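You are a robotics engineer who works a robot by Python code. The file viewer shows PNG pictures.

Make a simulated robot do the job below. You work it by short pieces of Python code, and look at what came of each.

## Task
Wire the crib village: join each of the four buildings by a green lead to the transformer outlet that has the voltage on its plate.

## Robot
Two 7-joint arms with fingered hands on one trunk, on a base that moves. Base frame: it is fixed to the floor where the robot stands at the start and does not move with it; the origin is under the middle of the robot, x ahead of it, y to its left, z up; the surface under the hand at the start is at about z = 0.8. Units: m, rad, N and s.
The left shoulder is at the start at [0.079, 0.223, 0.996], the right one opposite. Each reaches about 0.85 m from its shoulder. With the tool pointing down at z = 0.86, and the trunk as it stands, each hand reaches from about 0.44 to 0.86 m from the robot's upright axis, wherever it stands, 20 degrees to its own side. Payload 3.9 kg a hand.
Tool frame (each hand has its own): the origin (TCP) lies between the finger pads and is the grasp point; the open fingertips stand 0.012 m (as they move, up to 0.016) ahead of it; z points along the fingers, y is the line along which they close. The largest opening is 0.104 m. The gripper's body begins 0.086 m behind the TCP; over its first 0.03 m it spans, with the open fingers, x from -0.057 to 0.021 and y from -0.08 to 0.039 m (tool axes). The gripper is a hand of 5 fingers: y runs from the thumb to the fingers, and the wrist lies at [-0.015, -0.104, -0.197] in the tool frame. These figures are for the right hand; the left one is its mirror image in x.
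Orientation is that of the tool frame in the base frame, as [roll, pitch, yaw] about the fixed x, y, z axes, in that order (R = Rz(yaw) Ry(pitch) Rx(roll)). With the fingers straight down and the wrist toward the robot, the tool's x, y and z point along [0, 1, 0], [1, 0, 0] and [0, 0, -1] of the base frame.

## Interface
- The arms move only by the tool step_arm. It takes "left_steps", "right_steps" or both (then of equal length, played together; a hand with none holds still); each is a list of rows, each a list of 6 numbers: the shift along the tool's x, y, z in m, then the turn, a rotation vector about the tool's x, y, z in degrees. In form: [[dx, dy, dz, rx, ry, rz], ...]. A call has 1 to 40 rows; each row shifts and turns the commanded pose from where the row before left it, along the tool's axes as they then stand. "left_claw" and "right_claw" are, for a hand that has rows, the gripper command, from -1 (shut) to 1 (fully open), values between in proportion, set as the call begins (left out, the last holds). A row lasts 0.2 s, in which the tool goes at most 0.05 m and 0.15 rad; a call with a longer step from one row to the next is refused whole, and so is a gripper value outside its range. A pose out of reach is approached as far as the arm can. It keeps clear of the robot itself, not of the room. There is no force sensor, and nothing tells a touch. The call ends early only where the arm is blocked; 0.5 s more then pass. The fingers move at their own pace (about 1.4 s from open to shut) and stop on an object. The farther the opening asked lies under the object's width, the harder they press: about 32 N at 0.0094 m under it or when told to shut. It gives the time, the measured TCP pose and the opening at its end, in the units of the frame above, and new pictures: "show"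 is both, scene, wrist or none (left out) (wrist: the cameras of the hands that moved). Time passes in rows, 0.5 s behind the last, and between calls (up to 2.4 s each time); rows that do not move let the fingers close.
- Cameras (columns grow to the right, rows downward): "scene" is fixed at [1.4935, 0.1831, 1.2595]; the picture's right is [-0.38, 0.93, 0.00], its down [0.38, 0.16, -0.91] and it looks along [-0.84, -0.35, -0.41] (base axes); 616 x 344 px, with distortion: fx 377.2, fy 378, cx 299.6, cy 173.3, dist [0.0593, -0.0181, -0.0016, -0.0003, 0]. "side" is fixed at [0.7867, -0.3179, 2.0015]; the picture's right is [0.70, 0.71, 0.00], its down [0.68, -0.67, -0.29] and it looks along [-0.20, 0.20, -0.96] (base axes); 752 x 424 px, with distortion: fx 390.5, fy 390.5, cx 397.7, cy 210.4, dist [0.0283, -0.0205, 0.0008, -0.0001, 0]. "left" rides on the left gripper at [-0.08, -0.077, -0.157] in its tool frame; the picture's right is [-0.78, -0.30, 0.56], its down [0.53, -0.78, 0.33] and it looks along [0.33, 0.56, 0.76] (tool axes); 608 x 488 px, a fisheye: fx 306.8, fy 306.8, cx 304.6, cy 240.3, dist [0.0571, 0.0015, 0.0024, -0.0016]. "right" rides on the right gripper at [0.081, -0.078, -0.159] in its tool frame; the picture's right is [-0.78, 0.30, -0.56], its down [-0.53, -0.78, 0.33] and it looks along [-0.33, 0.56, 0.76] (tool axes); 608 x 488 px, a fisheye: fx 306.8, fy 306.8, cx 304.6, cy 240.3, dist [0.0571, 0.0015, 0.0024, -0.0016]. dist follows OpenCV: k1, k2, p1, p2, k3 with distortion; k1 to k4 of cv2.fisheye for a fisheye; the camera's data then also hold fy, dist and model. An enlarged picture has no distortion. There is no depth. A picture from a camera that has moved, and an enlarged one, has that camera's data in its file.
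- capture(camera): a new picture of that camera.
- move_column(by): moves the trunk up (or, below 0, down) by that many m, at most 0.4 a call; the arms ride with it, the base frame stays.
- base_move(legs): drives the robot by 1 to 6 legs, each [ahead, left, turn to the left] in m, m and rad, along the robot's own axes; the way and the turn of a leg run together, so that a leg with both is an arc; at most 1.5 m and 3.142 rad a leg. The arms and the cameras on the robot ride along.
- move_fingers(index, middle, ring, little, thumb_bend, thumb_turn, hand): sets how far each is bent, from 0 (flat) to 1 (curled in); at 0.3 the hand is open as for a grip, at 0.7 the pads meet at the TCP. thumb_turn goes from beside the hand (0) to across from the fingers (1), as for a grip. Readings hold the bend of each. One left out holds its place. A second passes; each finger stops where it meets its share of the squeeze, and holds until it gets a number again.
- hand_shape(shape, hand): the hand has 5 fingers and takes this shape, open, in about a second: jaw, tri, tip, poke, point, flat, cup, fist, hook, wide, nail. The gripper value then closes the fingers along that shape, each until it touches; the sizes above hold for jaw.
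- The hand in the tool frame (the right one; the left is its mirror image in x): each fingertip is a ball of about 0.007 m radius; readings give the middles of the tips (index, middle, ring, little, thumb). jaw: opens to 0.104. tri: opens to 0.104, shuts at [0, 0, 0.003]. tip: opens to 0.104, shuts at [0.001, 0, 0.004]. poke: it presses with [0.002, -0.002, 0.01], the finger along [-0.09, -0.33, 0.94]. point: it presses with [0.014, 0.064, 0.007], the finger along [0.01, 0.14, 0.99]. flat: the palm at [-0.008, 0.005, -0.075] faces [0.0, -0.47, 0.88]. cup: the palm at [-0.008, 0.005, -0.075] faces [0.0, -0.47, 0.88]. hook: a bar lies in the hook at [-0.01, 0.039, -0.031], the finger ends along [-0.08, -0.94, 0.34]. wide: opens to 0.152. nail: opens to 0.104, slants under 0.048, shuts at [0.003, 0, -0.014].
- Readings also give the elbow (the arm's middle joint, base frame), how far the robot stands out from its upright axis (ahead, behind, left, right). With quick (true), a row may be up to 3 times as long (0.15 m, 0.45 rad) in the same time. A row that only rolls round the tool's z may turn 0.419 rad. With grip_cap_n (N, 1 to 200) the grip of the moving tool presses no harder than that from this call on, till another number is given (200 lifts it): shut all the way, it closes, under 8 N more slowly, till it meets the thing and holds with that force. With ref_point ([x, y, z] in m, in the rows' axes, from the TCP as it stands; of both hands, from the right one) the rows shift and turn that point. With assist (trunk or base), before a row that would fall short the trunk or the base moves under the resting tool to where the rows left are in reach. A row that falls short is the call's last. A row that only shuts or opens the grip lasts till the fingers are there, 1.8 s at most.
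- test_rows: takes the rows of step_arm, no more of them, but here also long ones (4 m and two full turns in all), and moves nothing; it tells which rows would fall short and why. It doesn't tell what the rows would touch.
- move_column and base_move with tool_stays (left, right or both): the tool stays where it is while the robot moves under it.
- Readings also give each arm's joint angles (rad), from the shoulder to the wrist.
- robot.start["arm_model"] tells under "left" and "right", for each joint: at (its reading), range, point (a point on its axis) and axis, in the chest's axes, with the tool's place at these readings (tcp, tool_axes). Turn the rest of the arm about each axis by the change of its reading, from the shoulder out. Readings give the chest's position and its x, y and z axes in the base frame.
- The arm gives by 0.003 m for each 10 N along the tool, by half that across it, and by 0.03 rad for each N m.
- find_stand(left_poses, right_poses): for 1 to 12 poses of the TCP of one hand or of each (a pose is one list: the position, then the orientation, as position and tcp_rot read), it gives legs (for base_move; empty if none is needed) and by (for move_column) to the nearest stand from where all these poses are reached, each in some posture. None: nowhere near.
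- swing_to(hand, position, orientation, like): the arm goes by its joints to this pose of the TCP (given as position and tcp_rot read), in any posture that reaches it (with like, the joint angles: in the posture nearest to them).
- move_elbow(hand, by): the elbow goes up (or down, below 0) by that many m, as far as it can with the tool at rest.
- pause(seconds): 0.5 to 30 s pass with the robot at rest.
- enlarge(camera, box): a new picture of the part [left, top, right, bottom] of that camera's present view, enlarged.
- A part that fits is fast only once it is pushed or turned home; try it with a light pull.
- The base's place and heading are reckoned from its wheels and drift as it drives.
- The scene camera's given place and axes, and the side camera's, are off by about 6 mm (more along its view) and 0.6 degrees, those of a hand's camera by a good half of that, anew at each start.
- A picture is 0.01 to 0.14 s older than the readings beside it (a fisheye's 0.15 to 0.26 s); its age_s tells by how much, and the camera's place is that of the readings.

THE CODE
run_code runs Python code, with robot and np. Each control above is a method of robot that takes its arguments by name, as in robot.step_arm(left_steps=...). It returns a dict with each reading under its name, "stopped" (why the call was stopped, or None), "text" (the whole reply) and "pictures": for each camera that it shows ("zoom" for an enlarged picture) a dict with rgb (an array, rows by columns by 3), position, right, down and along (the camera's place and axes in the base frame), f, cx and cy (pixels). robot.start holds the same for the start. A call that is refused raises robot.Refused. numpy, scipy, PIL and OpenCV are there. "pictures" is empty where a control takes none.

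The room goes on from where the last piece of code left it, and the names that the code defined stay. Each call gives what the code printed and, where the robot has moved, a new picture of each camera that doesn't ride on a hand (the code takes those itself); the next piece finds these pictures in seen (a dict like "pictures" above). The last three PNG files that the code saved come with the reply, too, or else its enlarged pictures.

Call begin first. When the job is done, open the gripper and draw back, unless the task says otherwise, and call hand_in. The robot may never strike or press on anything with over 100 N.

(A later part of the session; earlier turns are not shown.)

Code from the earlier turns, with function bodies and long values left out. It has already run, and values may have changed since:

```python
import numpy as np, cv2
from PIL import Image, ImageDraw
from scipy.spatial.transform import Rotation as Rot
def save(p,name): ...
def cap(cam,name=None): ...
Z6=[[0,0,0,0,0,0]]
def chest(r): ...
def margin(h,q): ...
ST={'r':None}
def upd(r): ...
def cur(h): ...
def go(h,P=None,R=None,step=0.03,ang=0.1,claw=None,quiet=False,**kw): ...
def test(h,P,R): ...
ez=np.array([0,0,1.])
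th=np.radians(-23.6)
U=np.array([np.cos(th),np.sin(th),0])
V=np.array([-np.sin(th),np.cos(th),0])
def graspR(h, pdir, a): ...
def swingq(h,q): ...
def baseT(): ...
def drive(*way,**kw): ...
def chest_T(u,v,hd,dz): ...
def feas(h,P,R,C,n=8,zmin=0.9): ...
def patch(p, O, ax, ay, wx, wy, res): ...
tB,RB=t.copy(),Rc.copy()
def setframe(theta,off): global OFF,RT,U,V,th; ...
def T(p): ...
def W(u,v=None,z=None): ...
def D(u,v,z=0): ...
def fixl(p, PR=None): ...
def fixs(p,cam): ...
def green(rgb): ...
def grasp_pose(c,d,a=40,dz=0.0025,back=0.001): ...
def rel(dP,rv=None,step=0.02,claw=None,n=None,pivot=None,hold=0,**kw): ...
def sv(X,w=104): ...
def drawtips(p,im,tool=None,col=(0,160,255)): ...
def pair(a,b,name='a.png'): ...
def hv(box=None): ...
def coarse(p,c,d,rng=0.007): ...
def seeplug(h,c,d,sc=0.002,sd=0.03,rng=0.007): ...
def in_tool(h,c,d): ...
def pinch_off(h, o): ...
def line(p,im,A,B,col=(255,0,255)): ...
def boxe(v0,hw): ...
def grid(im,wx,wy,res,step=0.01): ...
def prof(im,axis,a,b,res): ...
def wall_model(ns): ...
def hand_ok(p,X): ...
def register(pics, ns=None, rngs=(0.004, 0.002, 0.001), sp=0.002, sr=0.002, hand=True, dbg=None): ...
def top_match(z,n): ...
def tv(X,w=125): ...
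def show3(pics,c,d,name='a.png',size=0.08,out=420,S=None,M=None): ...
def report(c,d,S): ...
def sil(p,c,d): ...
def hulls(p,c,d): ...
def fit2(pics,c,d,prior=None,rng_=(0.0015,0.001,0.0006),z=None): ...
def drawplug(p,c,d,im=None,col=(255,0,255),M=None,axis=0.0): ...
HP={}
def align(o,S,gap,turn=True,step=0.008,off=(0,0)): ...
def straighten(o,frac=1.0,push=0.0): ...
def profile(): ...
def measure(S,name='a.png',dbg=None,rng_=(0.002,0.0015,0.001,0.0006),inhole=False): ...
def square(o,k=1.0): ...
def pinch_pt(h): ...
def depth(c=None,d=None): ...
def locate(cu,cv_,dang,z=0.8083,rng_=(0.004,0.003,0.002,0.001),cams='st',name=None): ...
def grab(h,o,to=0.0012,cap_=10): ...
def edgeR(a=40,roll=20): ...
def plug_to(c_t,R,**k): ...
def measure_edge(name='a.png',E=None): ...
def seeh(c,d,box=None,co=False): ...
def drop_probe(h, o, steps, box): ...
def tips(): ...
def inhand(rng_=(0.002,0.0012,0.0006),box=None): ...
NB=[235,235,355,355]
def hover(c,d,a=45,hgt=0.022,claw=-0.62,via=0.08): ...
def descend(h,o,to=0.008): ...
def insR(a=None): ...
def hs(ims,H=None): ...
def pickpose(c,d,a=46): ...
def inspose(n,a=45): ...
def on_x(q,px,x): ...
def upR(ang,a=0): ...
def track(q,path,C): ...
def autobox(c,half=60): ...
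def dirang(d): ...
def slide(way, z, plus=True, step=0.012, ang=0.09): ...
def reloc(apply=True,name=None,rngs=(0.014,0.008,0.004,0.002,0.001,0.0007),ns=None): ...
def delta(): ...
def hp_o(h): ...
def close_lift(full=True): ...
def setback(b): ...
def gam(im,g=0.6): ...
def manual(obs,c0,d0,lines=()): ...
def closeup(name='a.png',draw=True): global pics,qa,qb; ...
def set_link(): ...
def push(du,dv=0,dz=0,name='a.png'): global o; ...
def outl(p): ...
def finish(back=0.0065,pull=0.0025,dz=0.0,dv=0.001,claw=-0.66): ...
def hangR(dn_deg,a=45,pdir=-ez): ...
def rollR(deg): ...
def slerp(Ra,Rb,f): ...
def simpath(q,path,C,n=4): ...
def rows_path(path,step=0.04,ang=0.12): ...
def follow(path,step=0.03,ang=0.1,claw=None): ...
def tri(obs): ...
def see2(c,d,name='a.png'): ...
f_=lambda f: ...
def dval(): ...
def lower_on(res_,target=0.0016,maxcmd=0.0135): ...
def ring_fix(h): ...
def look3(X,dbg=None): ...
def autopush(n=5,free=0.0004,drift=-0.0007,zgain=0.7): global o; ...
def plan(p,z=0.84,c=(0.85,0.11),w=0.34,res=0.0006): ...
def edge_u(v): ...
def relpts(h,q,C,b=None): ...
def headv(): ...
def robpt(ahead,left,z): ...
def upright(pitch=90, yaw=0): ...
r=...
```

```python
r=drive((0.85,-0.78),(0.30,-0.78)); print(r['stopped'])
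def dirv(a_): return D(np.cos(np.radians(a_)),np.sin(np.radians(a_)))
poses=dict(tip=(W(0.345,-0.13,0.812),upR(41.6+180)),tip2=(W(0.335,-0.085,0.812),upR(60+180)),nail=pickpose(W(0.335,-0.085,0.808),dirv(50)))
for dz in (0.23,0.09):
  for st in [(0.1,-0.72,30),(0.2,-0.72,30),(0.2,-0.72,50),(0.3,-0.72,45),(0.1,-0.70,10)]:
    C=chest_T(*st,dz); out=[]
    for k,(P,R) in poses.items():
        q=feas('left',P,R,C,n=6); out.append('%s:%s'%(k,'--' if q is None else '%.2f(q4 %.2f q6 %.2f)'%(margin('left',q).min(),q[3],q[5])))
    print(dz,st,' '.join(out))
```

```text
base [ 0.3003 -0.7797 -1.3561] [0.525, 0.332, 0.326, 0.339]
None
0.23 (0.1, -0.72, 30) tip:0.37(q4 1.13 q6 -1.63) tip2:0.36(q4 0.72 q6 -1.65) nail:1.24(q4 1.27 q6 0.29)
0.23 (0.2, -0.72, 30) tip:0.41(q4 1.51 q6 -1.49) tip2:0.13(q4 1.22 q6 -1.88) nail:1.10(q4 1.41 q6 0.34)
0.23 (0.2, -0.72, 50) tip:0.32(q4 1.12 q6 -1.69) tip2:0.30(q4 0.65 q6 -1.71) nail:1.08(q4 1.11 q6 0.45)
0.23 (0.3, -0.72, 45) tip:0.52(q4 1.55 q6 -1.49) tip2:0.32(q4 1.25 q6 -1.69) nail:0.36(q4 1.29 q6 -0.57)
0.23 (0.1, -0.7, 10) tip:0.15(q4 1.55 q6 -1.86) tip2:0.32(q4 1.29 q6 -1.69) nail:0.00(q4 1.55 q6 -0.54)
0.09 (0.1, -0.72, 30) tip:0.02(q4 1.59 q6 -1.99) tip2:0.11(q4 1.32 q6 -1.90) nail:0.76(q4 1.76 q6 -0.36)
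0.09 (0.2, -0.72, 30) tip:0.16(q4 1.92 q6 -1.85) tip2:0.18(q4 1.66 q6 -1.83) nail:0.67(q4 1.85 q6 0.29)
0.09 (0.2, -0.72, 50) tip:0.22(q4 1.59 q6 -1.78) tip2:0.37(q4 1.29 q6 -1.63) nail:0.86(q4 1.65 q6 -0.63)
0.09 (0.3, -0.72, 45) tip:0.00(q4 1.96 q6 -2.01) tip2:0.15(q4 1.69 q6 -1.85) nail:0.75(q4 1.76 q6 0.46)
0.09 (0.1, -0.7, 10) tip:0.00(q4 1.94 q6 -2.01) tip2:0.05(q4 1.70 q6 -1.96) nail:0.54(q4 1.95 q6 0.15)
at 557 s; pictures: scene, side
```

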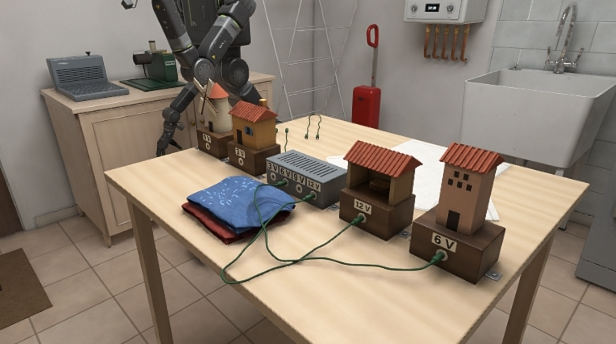

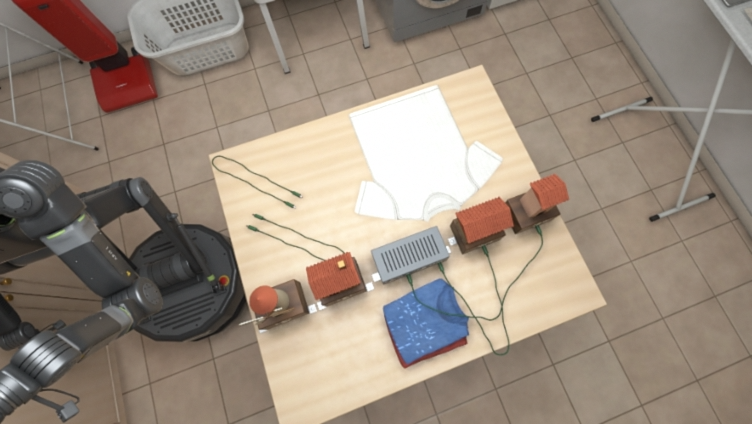

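```python
r=drive((0.18,-0.75),(40,)); print(r['stopped'])
Rv=upR(41.6,30); Pv=W(0.33,-0.2,0.98)
print(test('left',W(0.33,-0.22,1.15),Rv))
go('left',W(0.33,-0.22,1.15),Rv); go('left',Pv,Rv)
pf=fixl(cap('left')); pt=tv(W(0.33,-0.2,0.81),260)
save(np.hstack([plan(pf,0.806,c=(0.35,-0.18),w=0.5,res=0.001),plan(pt,0.806,c=(0.35,-0.18),w=0.5,res=0.001)]),'a.png')
```

```text
base [ 0.1836 -0.7506 39.5531] [0.523, 0.333, 0.326, 0.339]
None
every row is in reach
left fingertips at the last pose, as now bent (base frame): [[0.193, -0.382, 1.16], [0.179, -0.364, 1.194], [0.188, -0.358, 1.21], [0.193, -0.355, 1.221], [0.181, -0.35, 1.162]]
left at [ 0.1951 -0.363   1.1498] err [-2.3734  0.2729 -0.2   ] ang [ 0.17 -0.09  0.2 ] w 0.0187 q [0.768, 0.855, -0.021, 1.859, 1.538, -1.738, -1.115]
left at [ 0.2058 -0.3423  0.9793] err [ 0.8464  2.4244 -0.7   ] ang [-0.05  0.08  0.  ] w 0.0187 q [0.342, 0.784, 0.03, 1.777, 1.396, -1.466, -1.454]
at 566 s; pictures: scene, side, a.png
```

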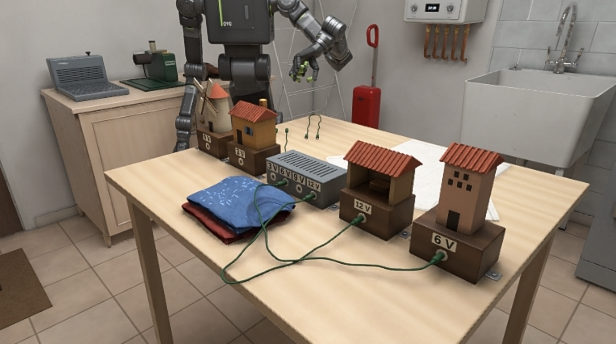

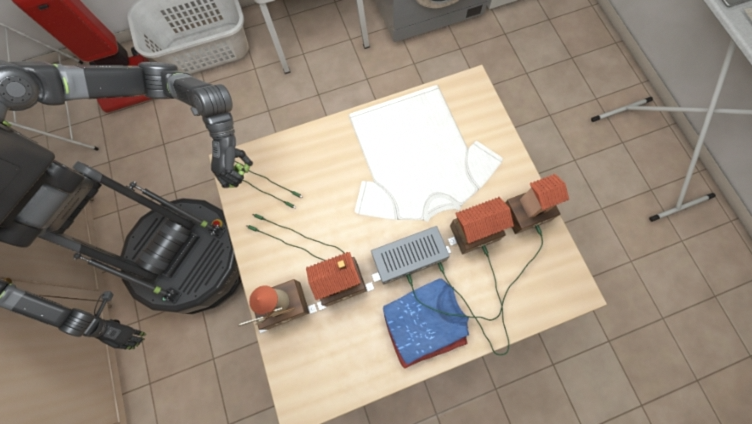

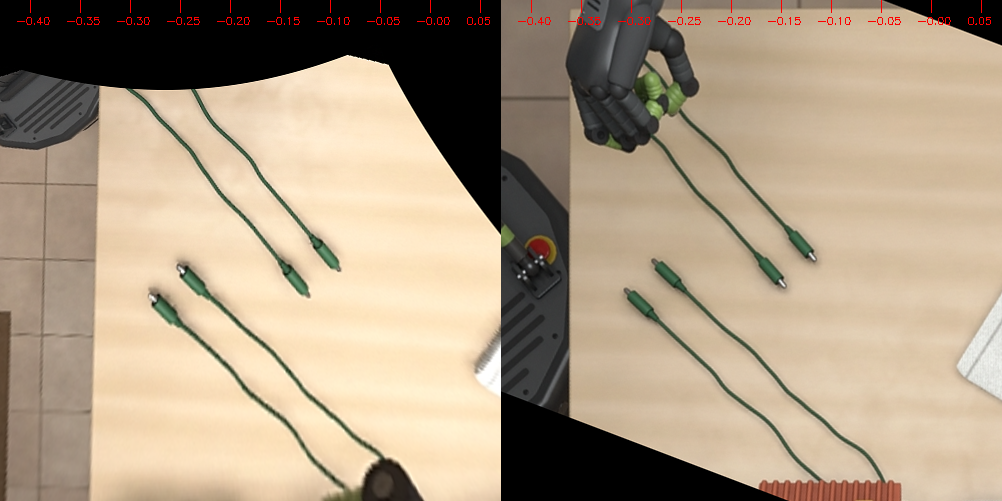

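```python
from scipy.spatial import cKDTree
def greenpts(p,z,c,w,res=0.001):
    im=patch(p,W(c[0],c[1],z),V,U,w,w,res); m=(green(im)>0.1)&(im.max(-1)>25); yy,xx=np.nonzero(m); n=im.shape[0]//2
    return np.c_[c[0]+(yy-n)*res,c[1]+(xx-n)*res]
def reloc_top(c=(0.38,-0.18),w=0.4,apply=True,pt=None):
    pf=fixl(cap('left')); pt=tv(W(c[0],c[1],0.81),260) if pt is None else pt
    a=greenpts(pf,0.8055,c,w-0.06); b=greenpts(pt,0.8055,c,w+0.06); tr=cKDTree(b); c0=a.mean(0); a_=a[::3]
    def tf(x,p): s_,k=np.sin(x[2]),np.cos(x[2]); return (p-c0)@np.array([[k,s_],[-s_,k]])+c0+x[:2]
    best=min(((np.minimum(tr.query(tf(np.array([du,dv,t]),a_[::3]))[0],0.006).mean(),du,dv,t) for du in np.arange(-0.04,0.041,0.004) for dv in np.arange(-0.04,0.041,0.004) for t in np.radians([-2,0,2])))
    x=np.array(best[1:])
    from scipy.optimize import minimize
    g=lambda x:np.minimum(tr.query(tf(x*[0.001,0.001,0.01],a))[0],0.004).mean()
    s_=minimize(g,x/[0.001,0.001,0.01],method='Nelder-Mead',options=dict(xatol=0.05,fatol=1e-7,initial_simplex=x/[0.001,0.001,0.01]+np.r_[np.zeros((1,3)),np.eye(3)*2])); x=s_.x*[0.001,0.001,0.01]
    print('shift mm',(x[:2]*1000).round(1),'rot %.2f'%np.degrees(x[2]),'mean dist %.2f'%(s_.fun*1000),len(a),len(b))
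    if apply:
        Xb=W(c0[0],c0[1],0); tn_=np.r_[c0+x[:2],0]; th2=th-x[2]; setframe(th2,Xb-Rot.from_euler('z',th2).as_matrix()@tn_); print('frame',np.degrees(th).round(2),OFF.round(4),'base',baseT())
reloc_top(); reloc_top(apply=False)
```

```text
shift mm [ -8.3 -27.2] rot 1.77 mean dist 1.11 2489 2385
frame -23.74 [ 0.0018 -0.0067  0.    ] base [ 0.1927 -0.7825 41.2679]
shift mm [-0. -0.] rot 0.00 mean dist 1.05 2441 2346
at 566 s; pictures: 1066_zoom.png, 1068_zoom.png
```

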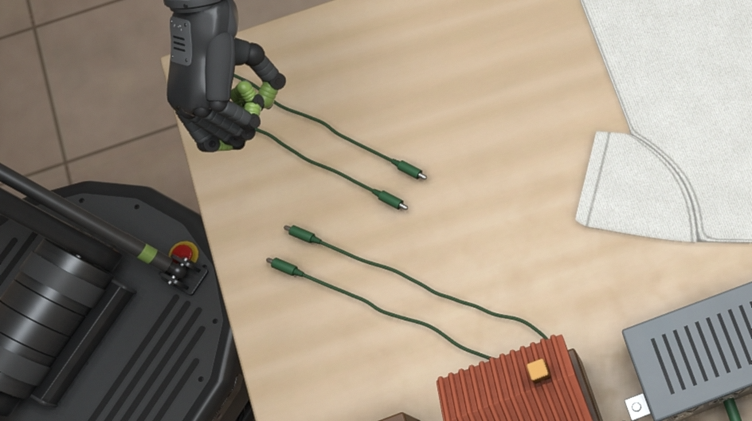

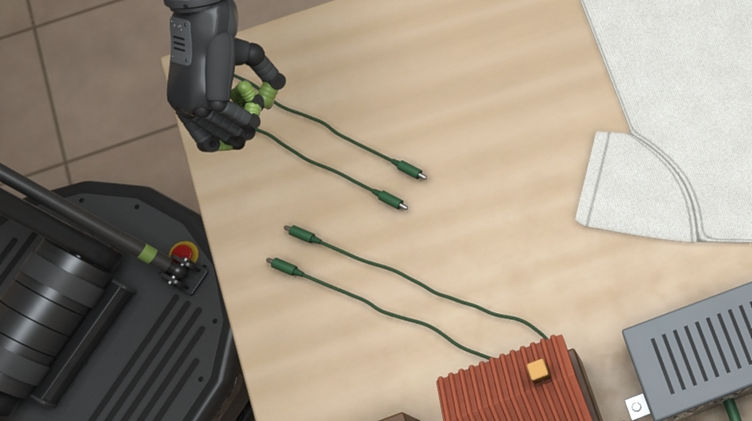

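```python
BACK=0.0065
cA,dA=locate(0.3453,-0.1296,41.6,cams='t')
P,R=pickpose(cA,dA); print(test('left',P+ez*0.03,R))
res_=hover(cA,dA,46,via=0.08,claw=-0.67); print(T(ST['r']['left_elbow']))
save(hs([np.array(Image.open('a.png')),tv(cA,125),sv(cA+ez*0.02,104)],400),'a.png')
```

```text
plug [ 0.3454 -0.1298  0.8083] dir 41.6 [49] med 0.25
every row is in reach
left fingertips at the last pose, as now bent (base frame): [[0.266, -0.285, 0.838], [0.244, -0.27, 0.869], [0.249, -0.265, 0.887], [0.251, -0.263, 0.9], [0.256, -0.252, 0.84]]
left at [ 0.2738 -0.2659  0.8816] err [ 2.3466 -3.1427  1.4299] ang [-0.15 -0.12 -0.03] w 0.0179 q [0.394, 0.632, 0.028, 1.262, 1.428, -1.21, -2.155]
left at [ 0.2697 -0.2619  0.8218] err [-1.7534  0.8573 -0.3701] ang [-0.21  0.04 -0.03] w 0.0179 q [0.389, 0.576, 0.026, 1.096, 1.447, -1.161, -2.335]
apparent shift [-2.6 -1.7 -1.4] [26] pinch off [-4.5 -0.6 23.5]
[ 0.0265 -0.3919  0.9911]
at 570 s; pictures: scene, side, a.png
```

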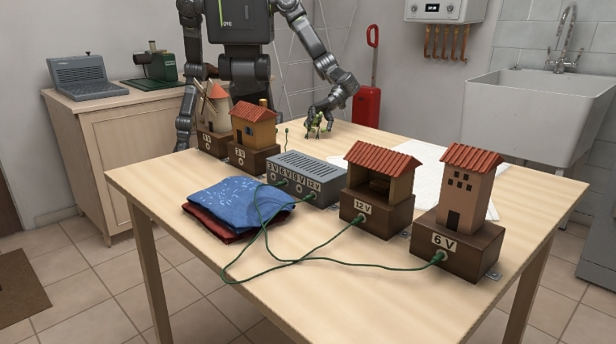

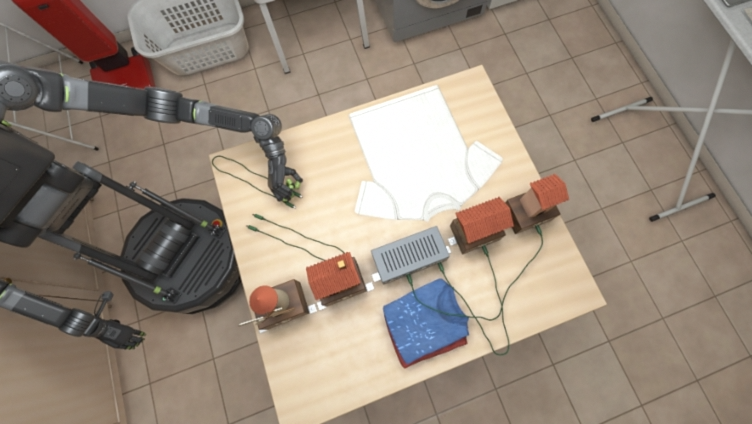

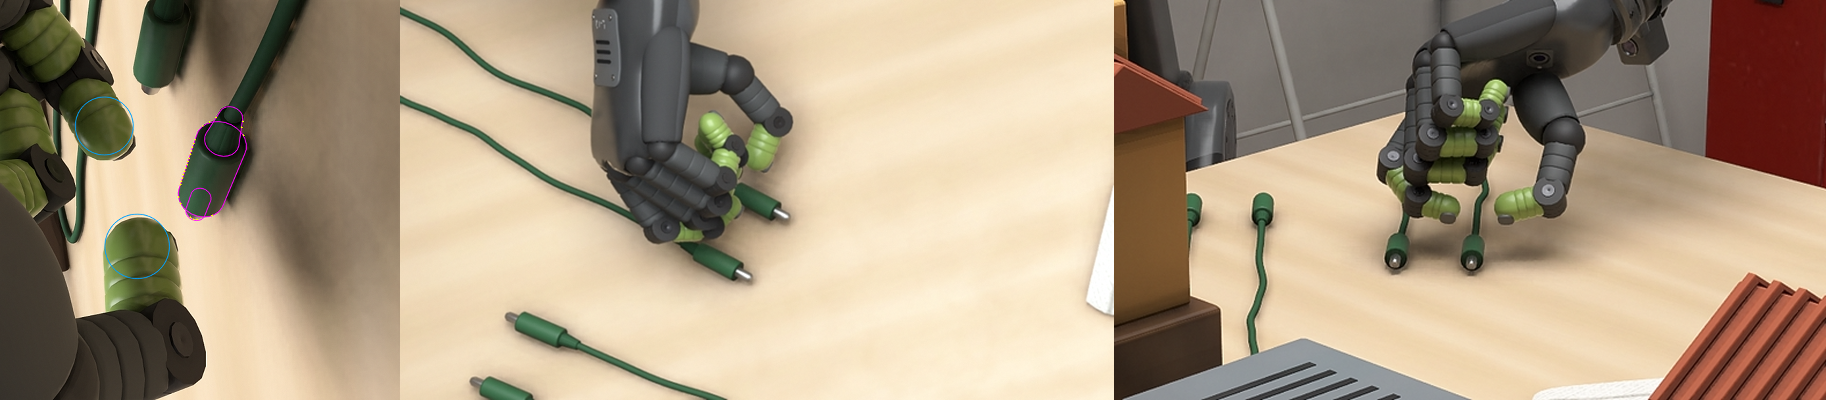

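```python
h=lower_on(res_)
Pt,Rt=h['tool']
save(hs([drawplug(h,Pt+Rt@HP['c'],Rt@HP['d']),tv(cA,125),sv(cA+ez*0.02,104)],400),'a.png')
```

```text
pinch off [-1.   2.6  7.4] [30]
  cmd 3.0 got 2.5 side [-0.3 -0.  -0.3] [31] z 0.8030
  cmd 1.9 got 3.1 side [-0.2 -0.  -0.2] [26] z 0.8012
delta 1.6 back 0.1 side 2.7 cmd 0.004866205000519523
at 573 s; pictures: scene, side, a.png
```

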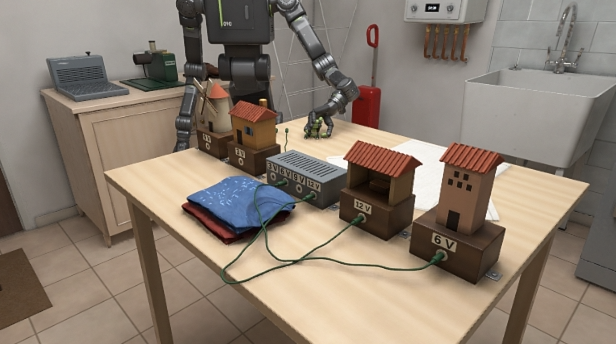

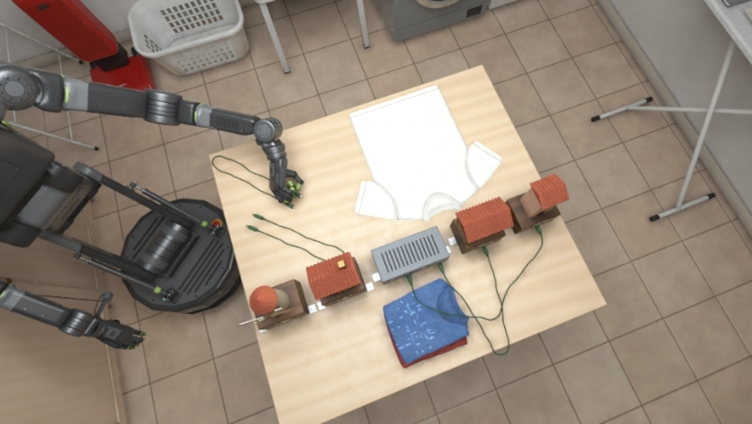

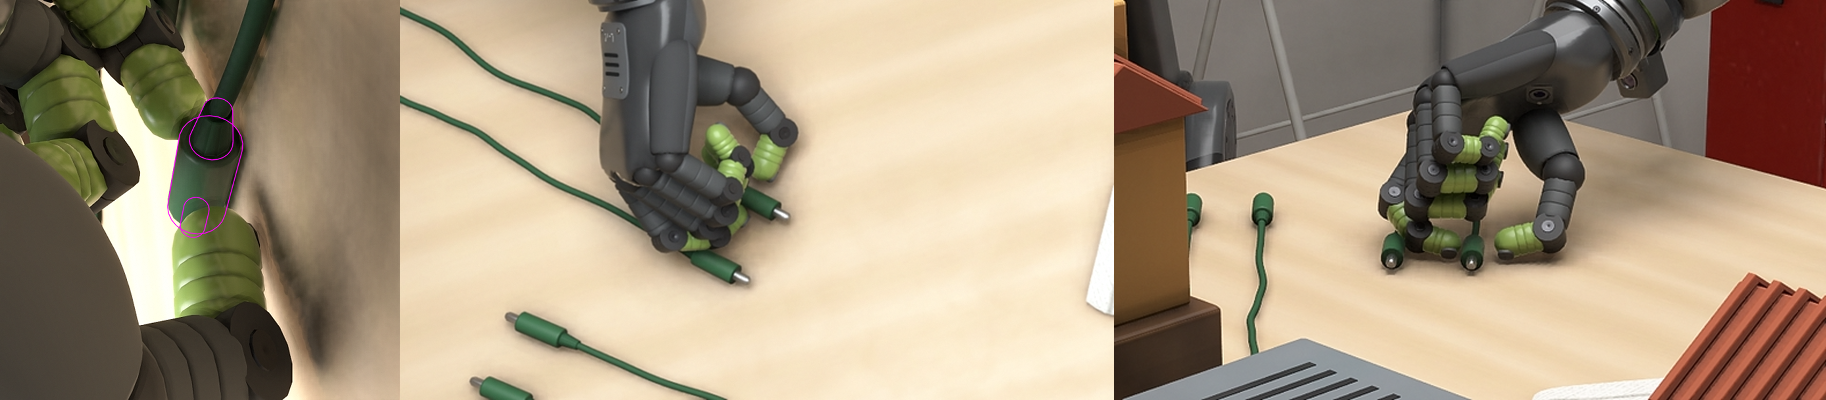

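```python
def along_ray(back):
    ft=np.array(ST['r']['left_fingertips'])[[0,4]].mean(0); w=HP['c']-HP['d']*0.005-tB; w/=np.linalg.norm(w); HP['c']=HP['c']+w*(back-(HP['c']-ft)@HP['d'])/(w@HP['d'])
along_ray(0.0065); print(delta())
for i in range(2):
    h,q_,o2=drop_probe(h,hp_o(h),[0.0013],NB); along_ray(0.0065); print(delta())
h,o=close_lift(); setback(0.006)
save(hs([drawplug(h,o['c'],o['d'],M=o['M'][0]),tv(cA,125),sv(cA+ez*0.02,104)],400),'a.png')
```

```text
delta 3.4 back 6.5 side -0.6
  cmd 1.3 got 0.4 side [-0.2  0.3 -0.2] [23] z 0.7998
delta 3.5 back 6.5 side -1.5
  cmd 1.3 got 0.8 side [-0.1 -0.  -0.1] [22] z 0.7997
delta 2.2 back 6.5 side -1.4
closed 0.0089 [[-0.0045, 0.0099, -0.0143], [-0.0028, -0.0131, -0.0162]]
in hand [ 0.4 -1.1 -6.5] [ 0.714 -0.02   0.7  ] a 44 delta 4.0 sep 23.6 [24] w 0.0079
delta 4.0 back 8.1 side -0.2
in hand [ 0.9 -1.7 -5.7] [ 0.737 -0.021  0.675] a 42 delta 3.9 sep 22.7 [23] w 0.0062
delta 3.9 back 8.2 side -0.0 [[-0.0027, 0.0095, -0.0127], [-0.0024, -0.013, -0.0156]]
at 578 s; pictures: scene, side, a.png
```

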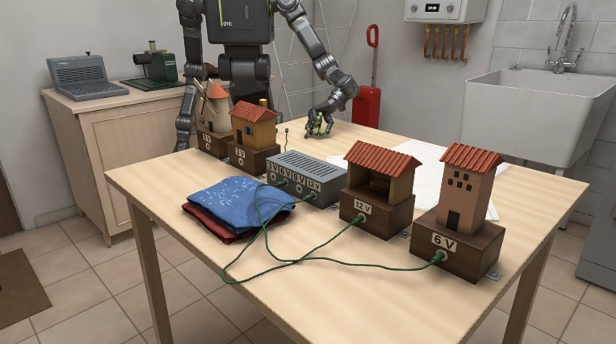

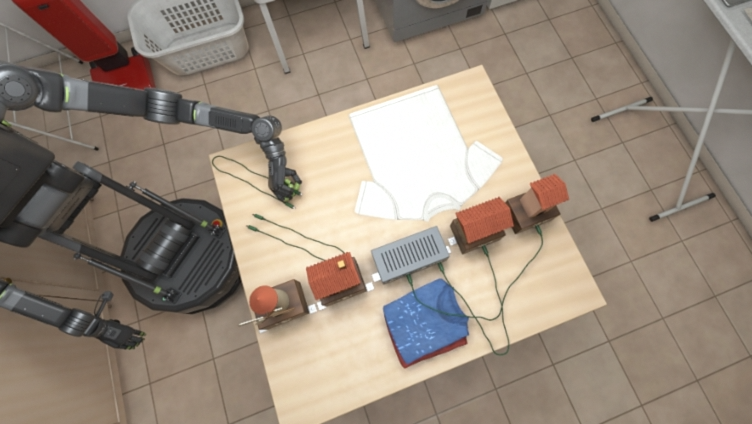

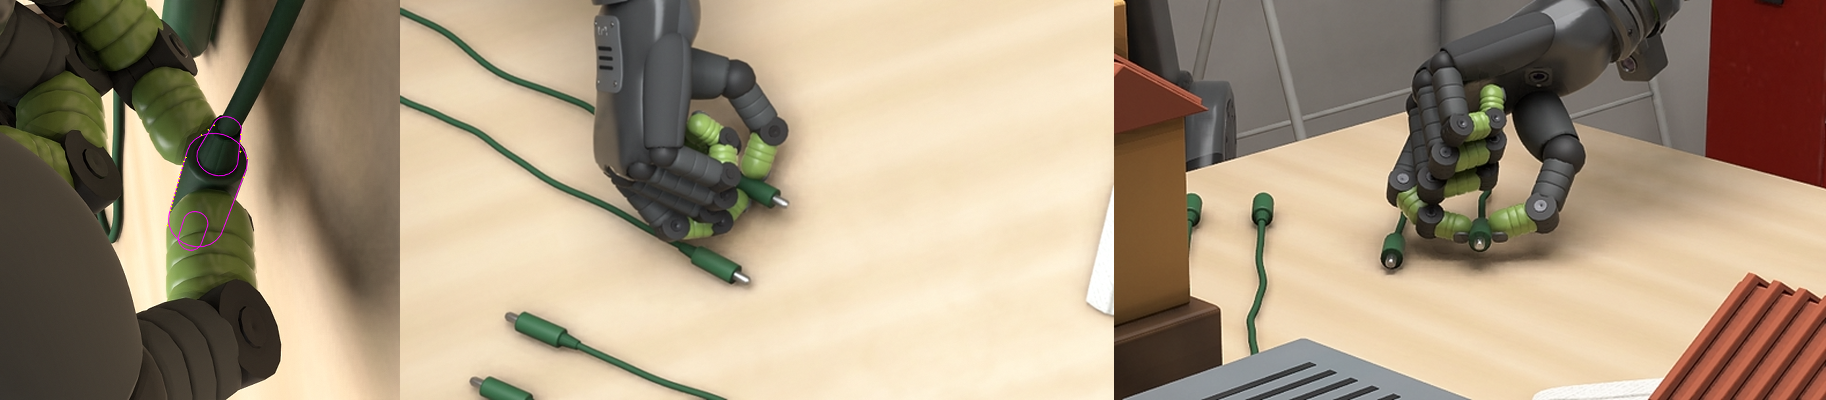

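```python
def pitched(ang,pitch,a=45):
    l=dirv(ang+90); return Rot.from_rotvec(-l*np.radians(pitch)).as_matrix()@upR(ang,a)
pathA=[((0.34,-0.135,0.90),pitched(45,22)),((0.31,-0.16,1.02),pitched(50,50)),((0.31,-0.16,1.16),pitched(55,75)),((0.35,-0.17,1.32),pitched(55,87)),((0.38,-0.19,1.50),pitched(55,87))]
rows,ends=rows_path(pathA,0.05,0.15); print(len(rows),ends); print(robot.test_rows(left_steps=rows)['text'])
qs_=simpath(np.array(ST['r']['left_joint angles']),pathA,chest(ST['r']))
```

```text
18 [3, 7, 10, 14, 18]
left hand would fall short: row 10 (row 10: joint 7 at its end (1 is at the shoulder); short by 0.004 m and 0.017 rad; another posture of the arm reaches the last pose; with assist the robot looks for a place from which the rows are in reach)
left fingertips at the last pose, as now bent (base frame): [[0.273, -0.347, 1.489], [0.231, -0.357, 1.468], [0.216, -0.364, 1.475], [0.206, -0.37, 1.481], [0.259, -0.328, 1.488]]
(0.34, -0.135, 0.9) [0.66 0.66 0.37] [ 0.15  0.54  0.23  1.45  1.55 -0.99 -2.47] e 0.0001 m 0.53 [[-0.02, -0.44, 0.96], [0.14, -0.19, 0.99]]
(0.31, -0.16, 1.02) [0.41 0.49 0.77] [-0.02  0.37  0.47  1.78  1.74 -0.88 -2.81] e 0.0000 m 0.19 [[-0.03, -0.51, 0.93], [0.1, -0.24, 1.02]]
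(0.31, -0.16, 1.16) [0.15 0.21 0.97] [ 0.33  0.02  0.77  1.89  1.57 -1.19 -3.  ] e 0.0026 m 0.00 [[0.13, -0.51, 0.93], [0.12, -0.25, 1.08]]
(0.35, -0.17, 1.32) [0.03 0.04 1.  ] [ 0.62  0.07  0.61  1.93  1.43 -1.09 -2.88] e 0.0000 m 0.12 [[0.18, -0.45, 0.98], [0.17, -0.24, 1.2]]
(0.38, -0.19, 1.5) [0.03 0.04 1.  ] [ 1.07  0.18  0.37  1.87  1.05 -1.08 -2.43] e 0.0000 m 0.57 [[0.22, -0.37, 1.1], [0.2, -0.26, 1.38]]
at 578 s; pictures: scene, side
```

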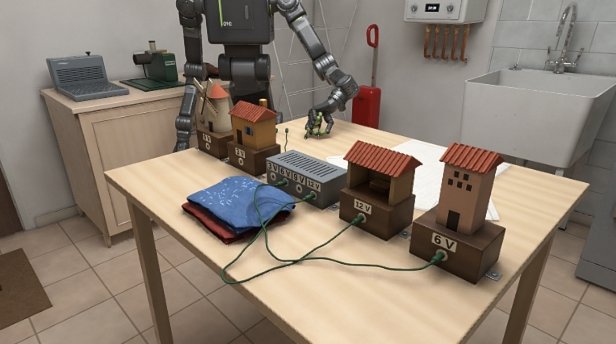

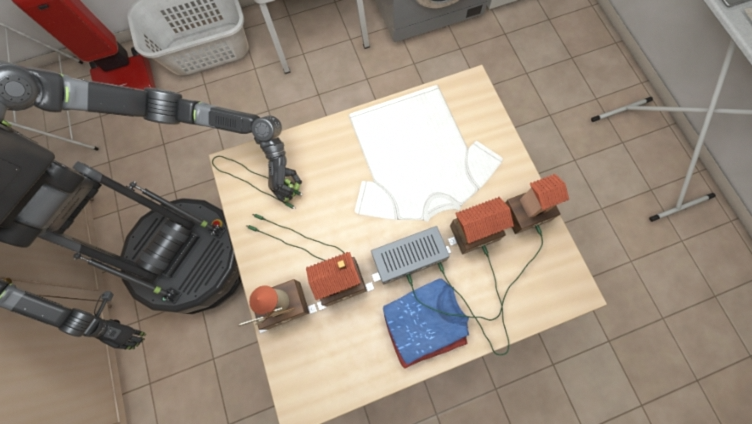

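```python
follow([((0.34,-0.135,0.88),pitched(45,12))],step=0.015,ang=0.06)
r=upd(robot.move_elbow(hand='left',by=0.15)); print(r['left_joint angles'],T(r['left_elbow']),r['left_grip_width'])
pathA=[((0.31,-0.16,1.02),pitched(55,42)),((0.31,-0.16,1.16),pitched(62,65)),((0.35,-0.17,1.32),pitched(62,82)),((0.38,-0.19,1.50),pitched(55,87))]
rows,ends=rows_path(pathA,0.05,0.15); print(len(rows),ends); print(robot.test_rows(left_steps=rows)['text'])
```

```text
(0.34, -0.135, 0.88) err 1.9 [0.206, 0.578, 0.155, 1.408, 1.471, -1.047, -2.29] elbow [-0.01 -0.42  0.97] w 0.0062
[0.571, 1.15, -0.956, 1.408, 2.58, -0.436, -2.717] [-0.073  -0.3315  1.1199] 0.0055
15 [4, 7, 11, 15]
every row is in reach
left fingertips at the last pose, as now bent (base frame): [[0.273, -0.343, 1.485], [0.23, -0.357, 1.466], [0.215, -0.363, 1.474], [0.204, -0.369, 1.48], [0.26, -0.326, 1.487]]
at 582 s; pictures: scene, side
```

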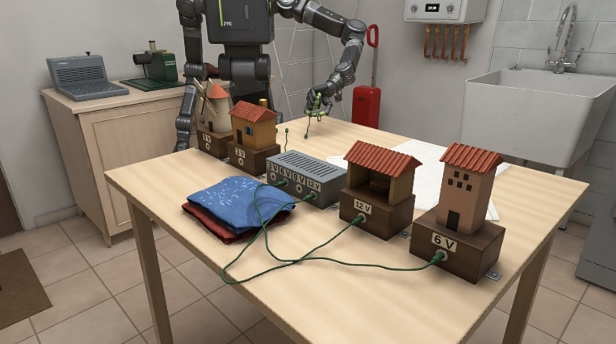

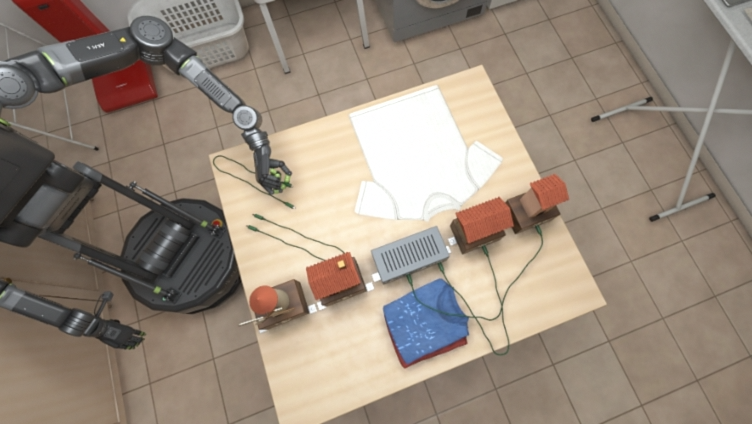

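```python
ok=follow(pathA[:2],step=0.02,ang=0.06); h,o=inhand(); print(delta()); setback(0.006)
save(hs([drawplug(h,o['c'],o['d'],M=o['M'][0]),sv(W(0.33,-0.18,0.98),220)],400),'a.png')
```

```text
(0.31, -0.16, 1.02) err 3.2 [-0.223, 0.913, 0.117, 1.885, 2.082, -0.25, -2.709] elbow [-0.14 -0.43  1.04] w 0.0055
(0.31, -0.16, 1.16) err 1.9 [-0.119, 0.77, 0.246, 2.053, 1.761, -0.168, -2.651] elbow [-0.11 -0.44  1.01] w 0.0055
in hand [-1.2 -1.3 -3.8] [ 0.742 -0.049  0.669] a 42 delta 4.7 sep 20.9 [22] w 0.0055
delta 4.7 back 10.8 side -0.7
at 587 s; pictures: scene, side, a.png
```

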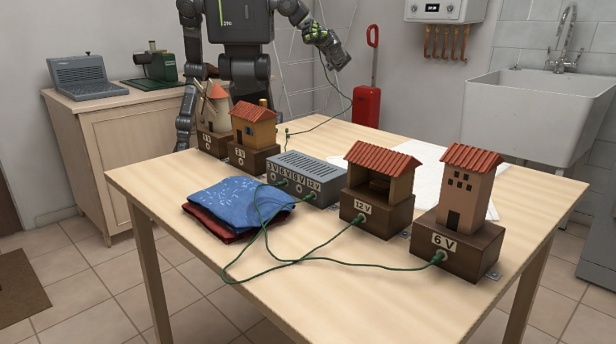

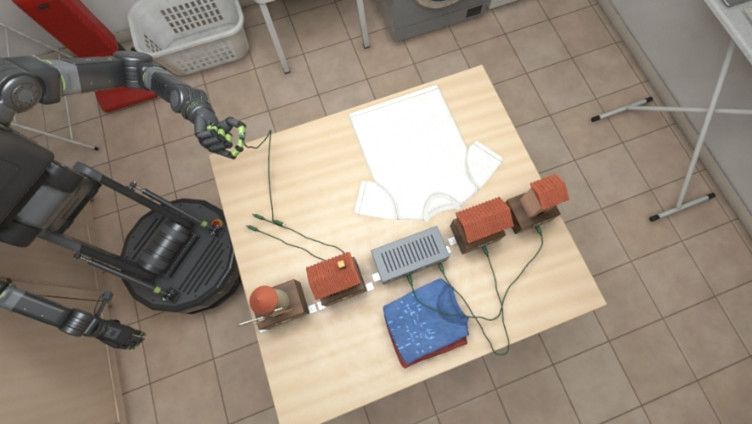

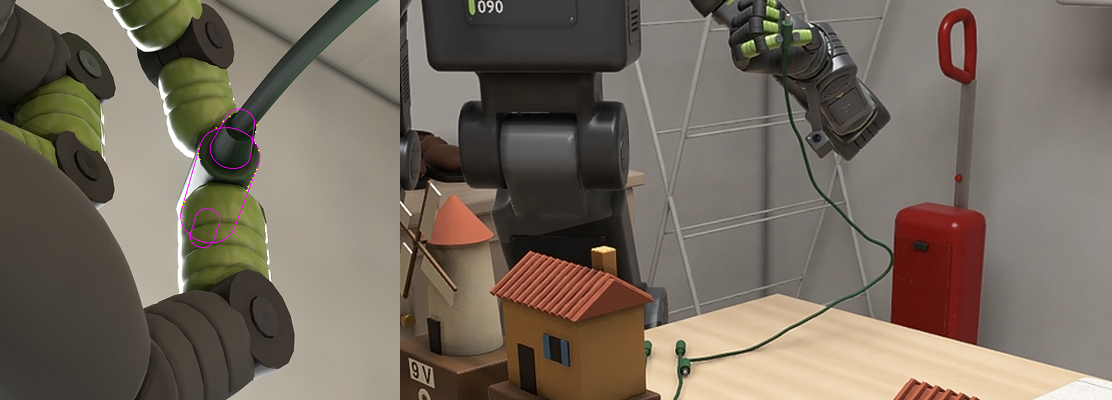

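```python
ok=follow([((0.35,-0.18,1.32),pitched(62,82)),((0.38,-0.19,1.50),pitched(55,87))],step=0.02,ang=0.06); upd(robot.pause(seconds=2)); h,o=inhand(); print(delta()); setback(0.006)
save(hs([drawplug(h,o['c'],o['d'],M=o['M'][0]),sv(W(0.38,-0.19,0.98),220)],400),'a.png')
```

```text
(0.35, -0.18, 1.32) err 2.3 [0.328, 1.187, -0.185, 2.075, 1.943, 0.244, -2.69] elbow [-0.1  -0.34  1.13] w 0.0055
(0.38, -0.19, 1.5) err 1.3 [1.536, 1.262, -1.058, 1.878, 2.36, 0.134, -2.754] elbow [-0.06 -0.3   1.25] w 0.0055
in hand [-1.4 -1.4 -4.4] [ 0.759 -0.038  0.65 ] a 41 delta 4.6 sep 20.9 [24] w 0.0055
delta 4.6 back 10.1 side -0.6
at 596 s; pictures: scene, side, a.png
```

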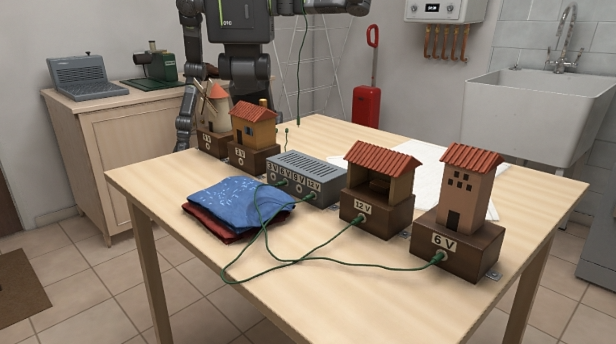

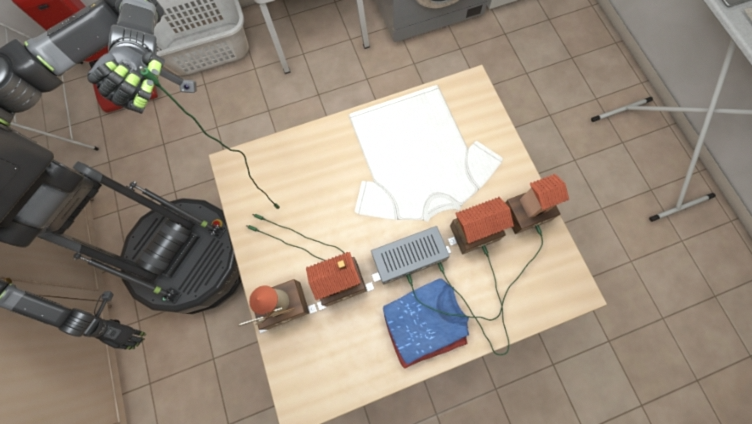

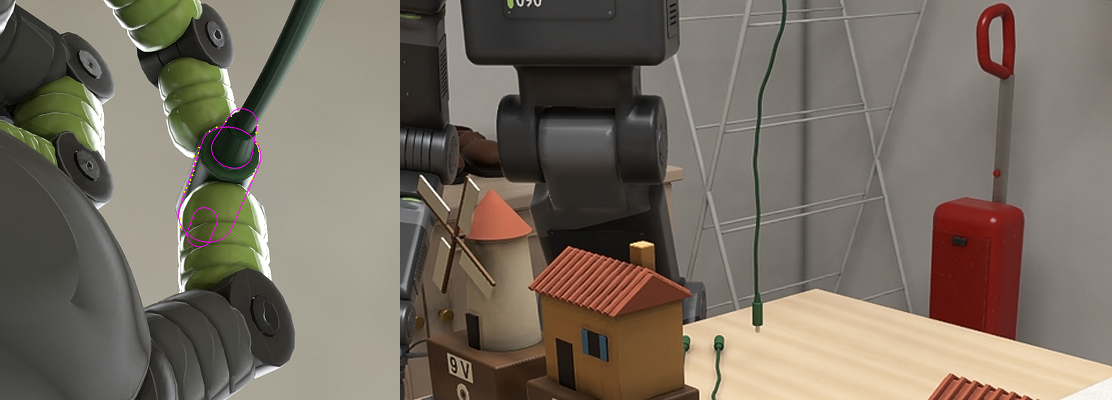

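```python
Xl=tri([(fixs(cap('scene'),'scene'),(299,121)),(fixs(cap('side'),'side'),(277,205))]); print('drop',T(cur('left')[0]-Xl+OFF))
Pc=robpt(0.47,0.08,1.55); print(T(Pc)); print(test('left',Pc,upright(87)))
go('left',Pc,upright(87),step=0.015,ang=0.05)
r=upd(robot.move_elbow(hand='left',by=-0.2)); print(r['stands out'],r['left_joint angles'],relpts('left',r['left_joint angles'],chest(r)),r['left_grip_width'])
```

```text
tri [ 0.3786 -0.1895  0.856 ] [array([ 0.2, -0.1]), array([-0.1,  0.3])]
drop [ 0.0007 -0.0008  0.645 ]
[ 0.4932 -0.4124  1.55  ]
every row is in reach
left fingertips at the last pose, as now bent (base frame): [[0.285, -0.593, 1.535], [0.24, -0.596, 1.516], [0.223, -0.598, 1.524], [0.212, -0.601, 1.529], [0.277, -0.574, 1.536]]
left at [ 0.2867 -0.5831  1.5482] err [-0.567  -0.3697 -1.8   ] ang [-0.03 -0.42  0.2 ] w 0.005 q [2.503, 0.794, -2.023, 2.051, 2.644, 0.67, -2.571]
[0.479, 0.332, 0.521, 0.339] [2.143, 0.855, -1.59, 2.056, 2.848, 0.569, -2.995] [[0.01, 0.23, 1.24], [0.2, 0.46, 1.36], [0.31, 0.19, 1.43], [0.47, 0.08, 1.55]] 0.005
at 604 s; pictures: scene, side
```

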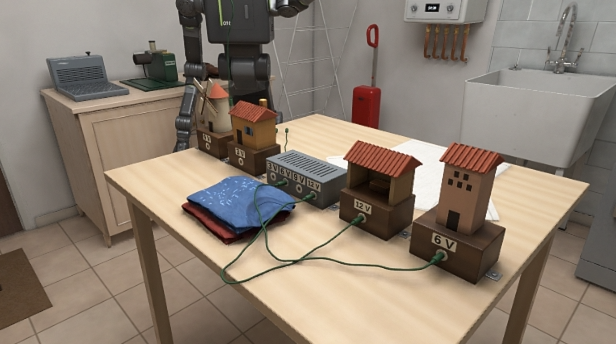

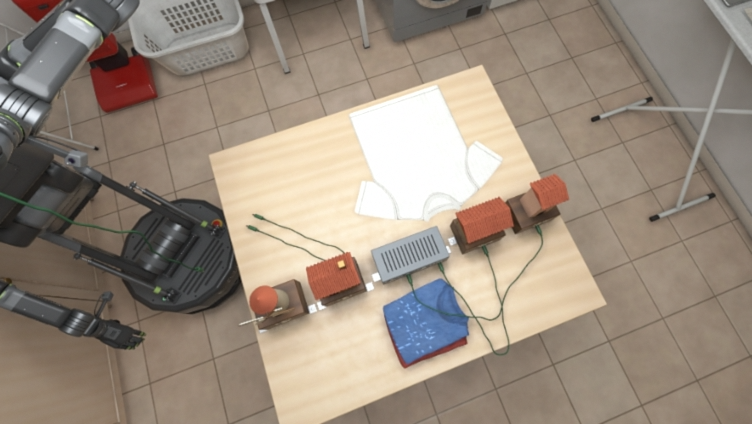

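```python
r=drive((0,),(0.85,-0.78),(1.08,-0.69)); print(r['stopped'],r['left_grip_width'])
if not r['stopped']: r=drive((90,),(1.39,-0.56)); print(r['stopped'],r['left_grip_width'])
```

```text
base [ 1.0839 -0.7015 -0.7299] [0.478, 0.331, 0.522, 0.339]
None 0.0047
base [ 1.3835 -0.5505 91.86  ] [0.479, 0.332, 0.52, 0.34]
None 0.0041
at 628 s; pictures: scene, side
```

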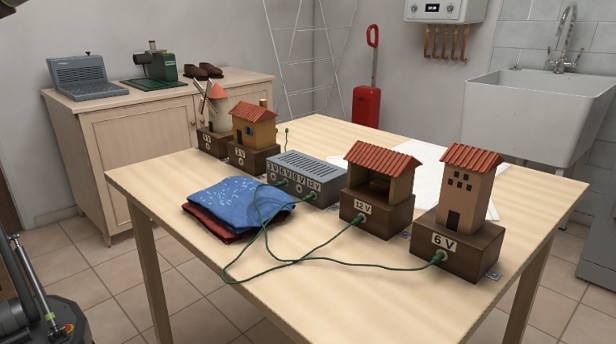

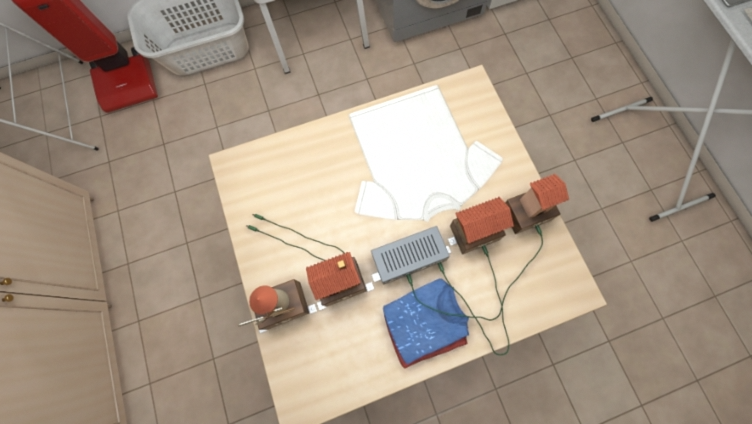

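```python
h,o=inhand(); print(delta()); setback(0.006); im0=drawplug(h,o['c'],o['d'],M=o['M'][0])
setframe(np.radians(-22.1),[-0.0255,-0.033,0]); print(baseT())
r=drive((180,),(1.385,-0.12)); print(r['stopped'],r['left_grip_width']); upd(robot.pause(seconds=1.5))
h,o=inhand(); print(delta()); setback(0.006)
save(hs([im0,drawplug(h,o['c'],o['d'],M=o['M'][0])],400),'a.png')
```

```text
in hand [-4.  -1.1 -4.6] [0.816 0.014 0.577] a 35 delta 7.4 sep 19.2 [18] w 0.0041
delta 7.4 back 6.7 side -0.2
[ 1.3826 -0.5551 90.2247]
base [  1.3794  -0.1207 180.5801] [0.479, 0.332, 0.524, 0.338]
None 0.0039
in hand [-4.5 -0.3 -5. ] [0.816 0.003 0.578] a 35 delta 7.8 sep 10.7 [0] w 0.0
delta 7.8 back 4.2 side -0.4
at 641 s; pictures: scene, side, a.png
```

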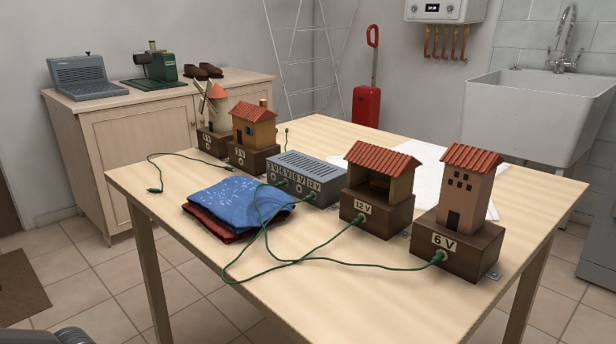

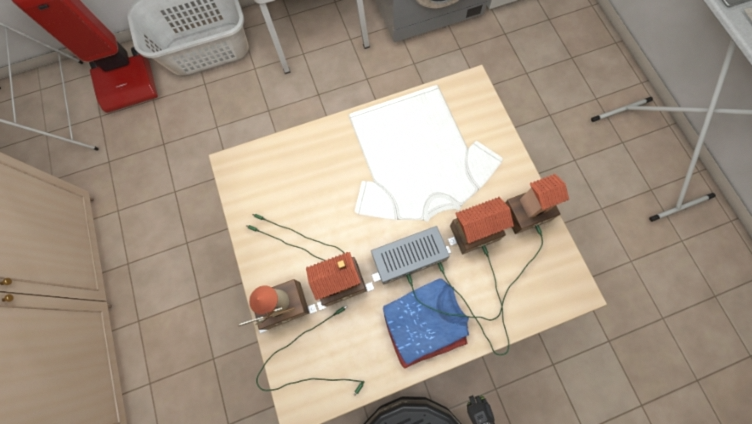

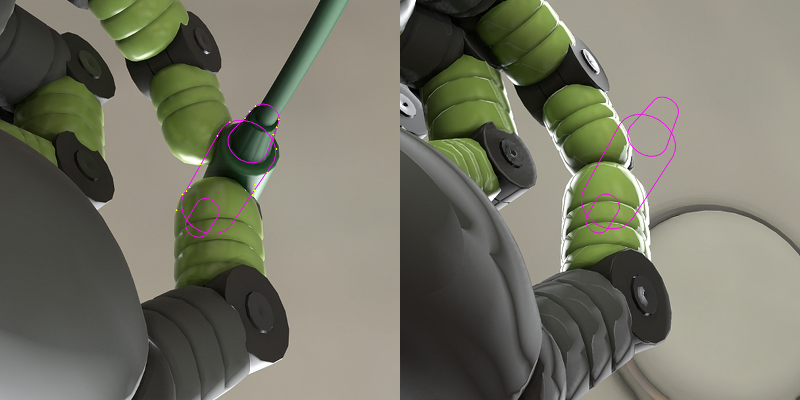

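```python
R45=graspR('left',-U,45)
r=upd(robot.step_arm(left_steps=Z6,left_claw=-0.62))
rows,ends=rows_path([((0.88,-0.15,1.35),pitched(180,50)),((0.88,-0.08,1.12),R45)],0.05,0.15); print(robot.test_rows(left_steps=rows)['text'])
ok=follow([((0.88,-0.15,1.35),pitched(180,50)),((0.88,-0.08,1.12),R45)],step=0.04,ang=0.12)
r=upd(robot.move_column(by=-0.14)); print(r['stands out'],T(r['left_position']),T(r['right_position']),r['stopped'])
reloc(name='b.png'); reloc(apply=False); R45=graspR('left',-U,45)
```

```text
left hand would fall short: row 6 (row 6: joint 3, 5 at its end (1 is at the shoulder); short by 0.02 m and 0.087 rad; another posture of the arm reaches the last pose; with assist the robot looks for a place from which the rows are in reach)
left fingertips at the last pose, as now bent (base frame): [[0.778, -0.428, 1.128], [0.783, -0.453, 1.16], [0.777, -0.453, 1.177], [0.774, -0.453, 1.19], [0.765, -0.459, 1.13]]
(0.88, -0.15, 1.35) err 2.4 [2.768, 0.332, -2.562, 2.189, 2.859, 0.778, -1.888] elbow [ 1.24 -0.44  1.53] w 0.0199
(0.88, -0.08, 1.12) err 219.9 [2.74, 0.33, -2.557, 2.182, 2.861, 0.737, -1.861] elbow [ 1.23 -0.44  1.52] w 0.0199
t: 645.3
left_position: [0.7349, -0.499, 1.3299]
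left_tcp_rot: [0.076, -1.556, -0.481]
left_grip_width: 0.0199
left_shape: nail
left_bend: [0.72, 0.93, 0.95, 0.96, 0.5, 1.0]
left_fingertips: [[-0.0022, 0.0179, -0.0139], [0.0089, -0.0037, -0.0469], [0.0253, -0.0075, -0.0555], [0.0361, -0.0079, -0.0617], [-0.0016, -0.0176, -0.015]]
left_joint angles: [2.74, 0.33, -2.557, 2.182, 2.861, 0.737, -1.861]
left_elbow: [0.952, -0.9011, 1.5223]
left hand out of reach, approached as far as the arm can: row 1 (row 1: joint 3, 5 at its end (1 is at the shoulder); short by 0.01 m and 0.052 rad)
right_position: [1.1731, -0.3382, 0.4932]
right_tcp_rot: [-2.745, 0.12, -1.891]
right_grip_width: 0.1039
right_shape: jaw
right_bend: [0.3, 0.3, 0.3, 0.3, 0.3, 0.97]
right_fingertips: [[0.0061, 0.0578, 0.0024], [-0.0109, 0.0584, 0.0037], [-0.0277, 0.0596, 0.0003], [-0.0434, 0.0576, -0.0188], [0.0005, -0.059, 0.0019]]
right_joint angles: [-0.346, 0.147, -0.037, 1.21, -0.009, -0.606, 0.035]
right_elbow: [1.3849, -0.442, 0.9285]
left joints allow a turn about the tool's z of: [0.0, -3.316]
trunk travel left (down, up): [-0.354, 0.037]
robot x, y, heading: [1.2072, -0.6637, 2.766]
stands out: [0.498, 0.332, 0.39, 0.34]
chest position: [1.2368, -0.6732, 1.2408]
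chest axes: [[-0.9297, 0.3683, -0.0053], [-0.3683, -0.9297, 0.0003], [-0.0048, 0.0023, 1.0]]
[0.518, 0.411, 0.395, 0.34] [ 0.8579 -0.1472  1.1638] [1.2241 0.1691 0.3534] None
reg shift [ 5.9 -0.9 -0.3] rot [-0.03  0.21  0.34] n [195] inl 187 med 0.28
frame -22.37 [-0.0259 -0.0265  0.    ] base [  1.3829  -0.1199 180.8502]
reg shift [-4.2 -3.9 -1.9] rot [ 0.45 -0.14 -0.59] n [199] inl 188 med 0.27
at 648 s; pictures: scene, side, b.png
```

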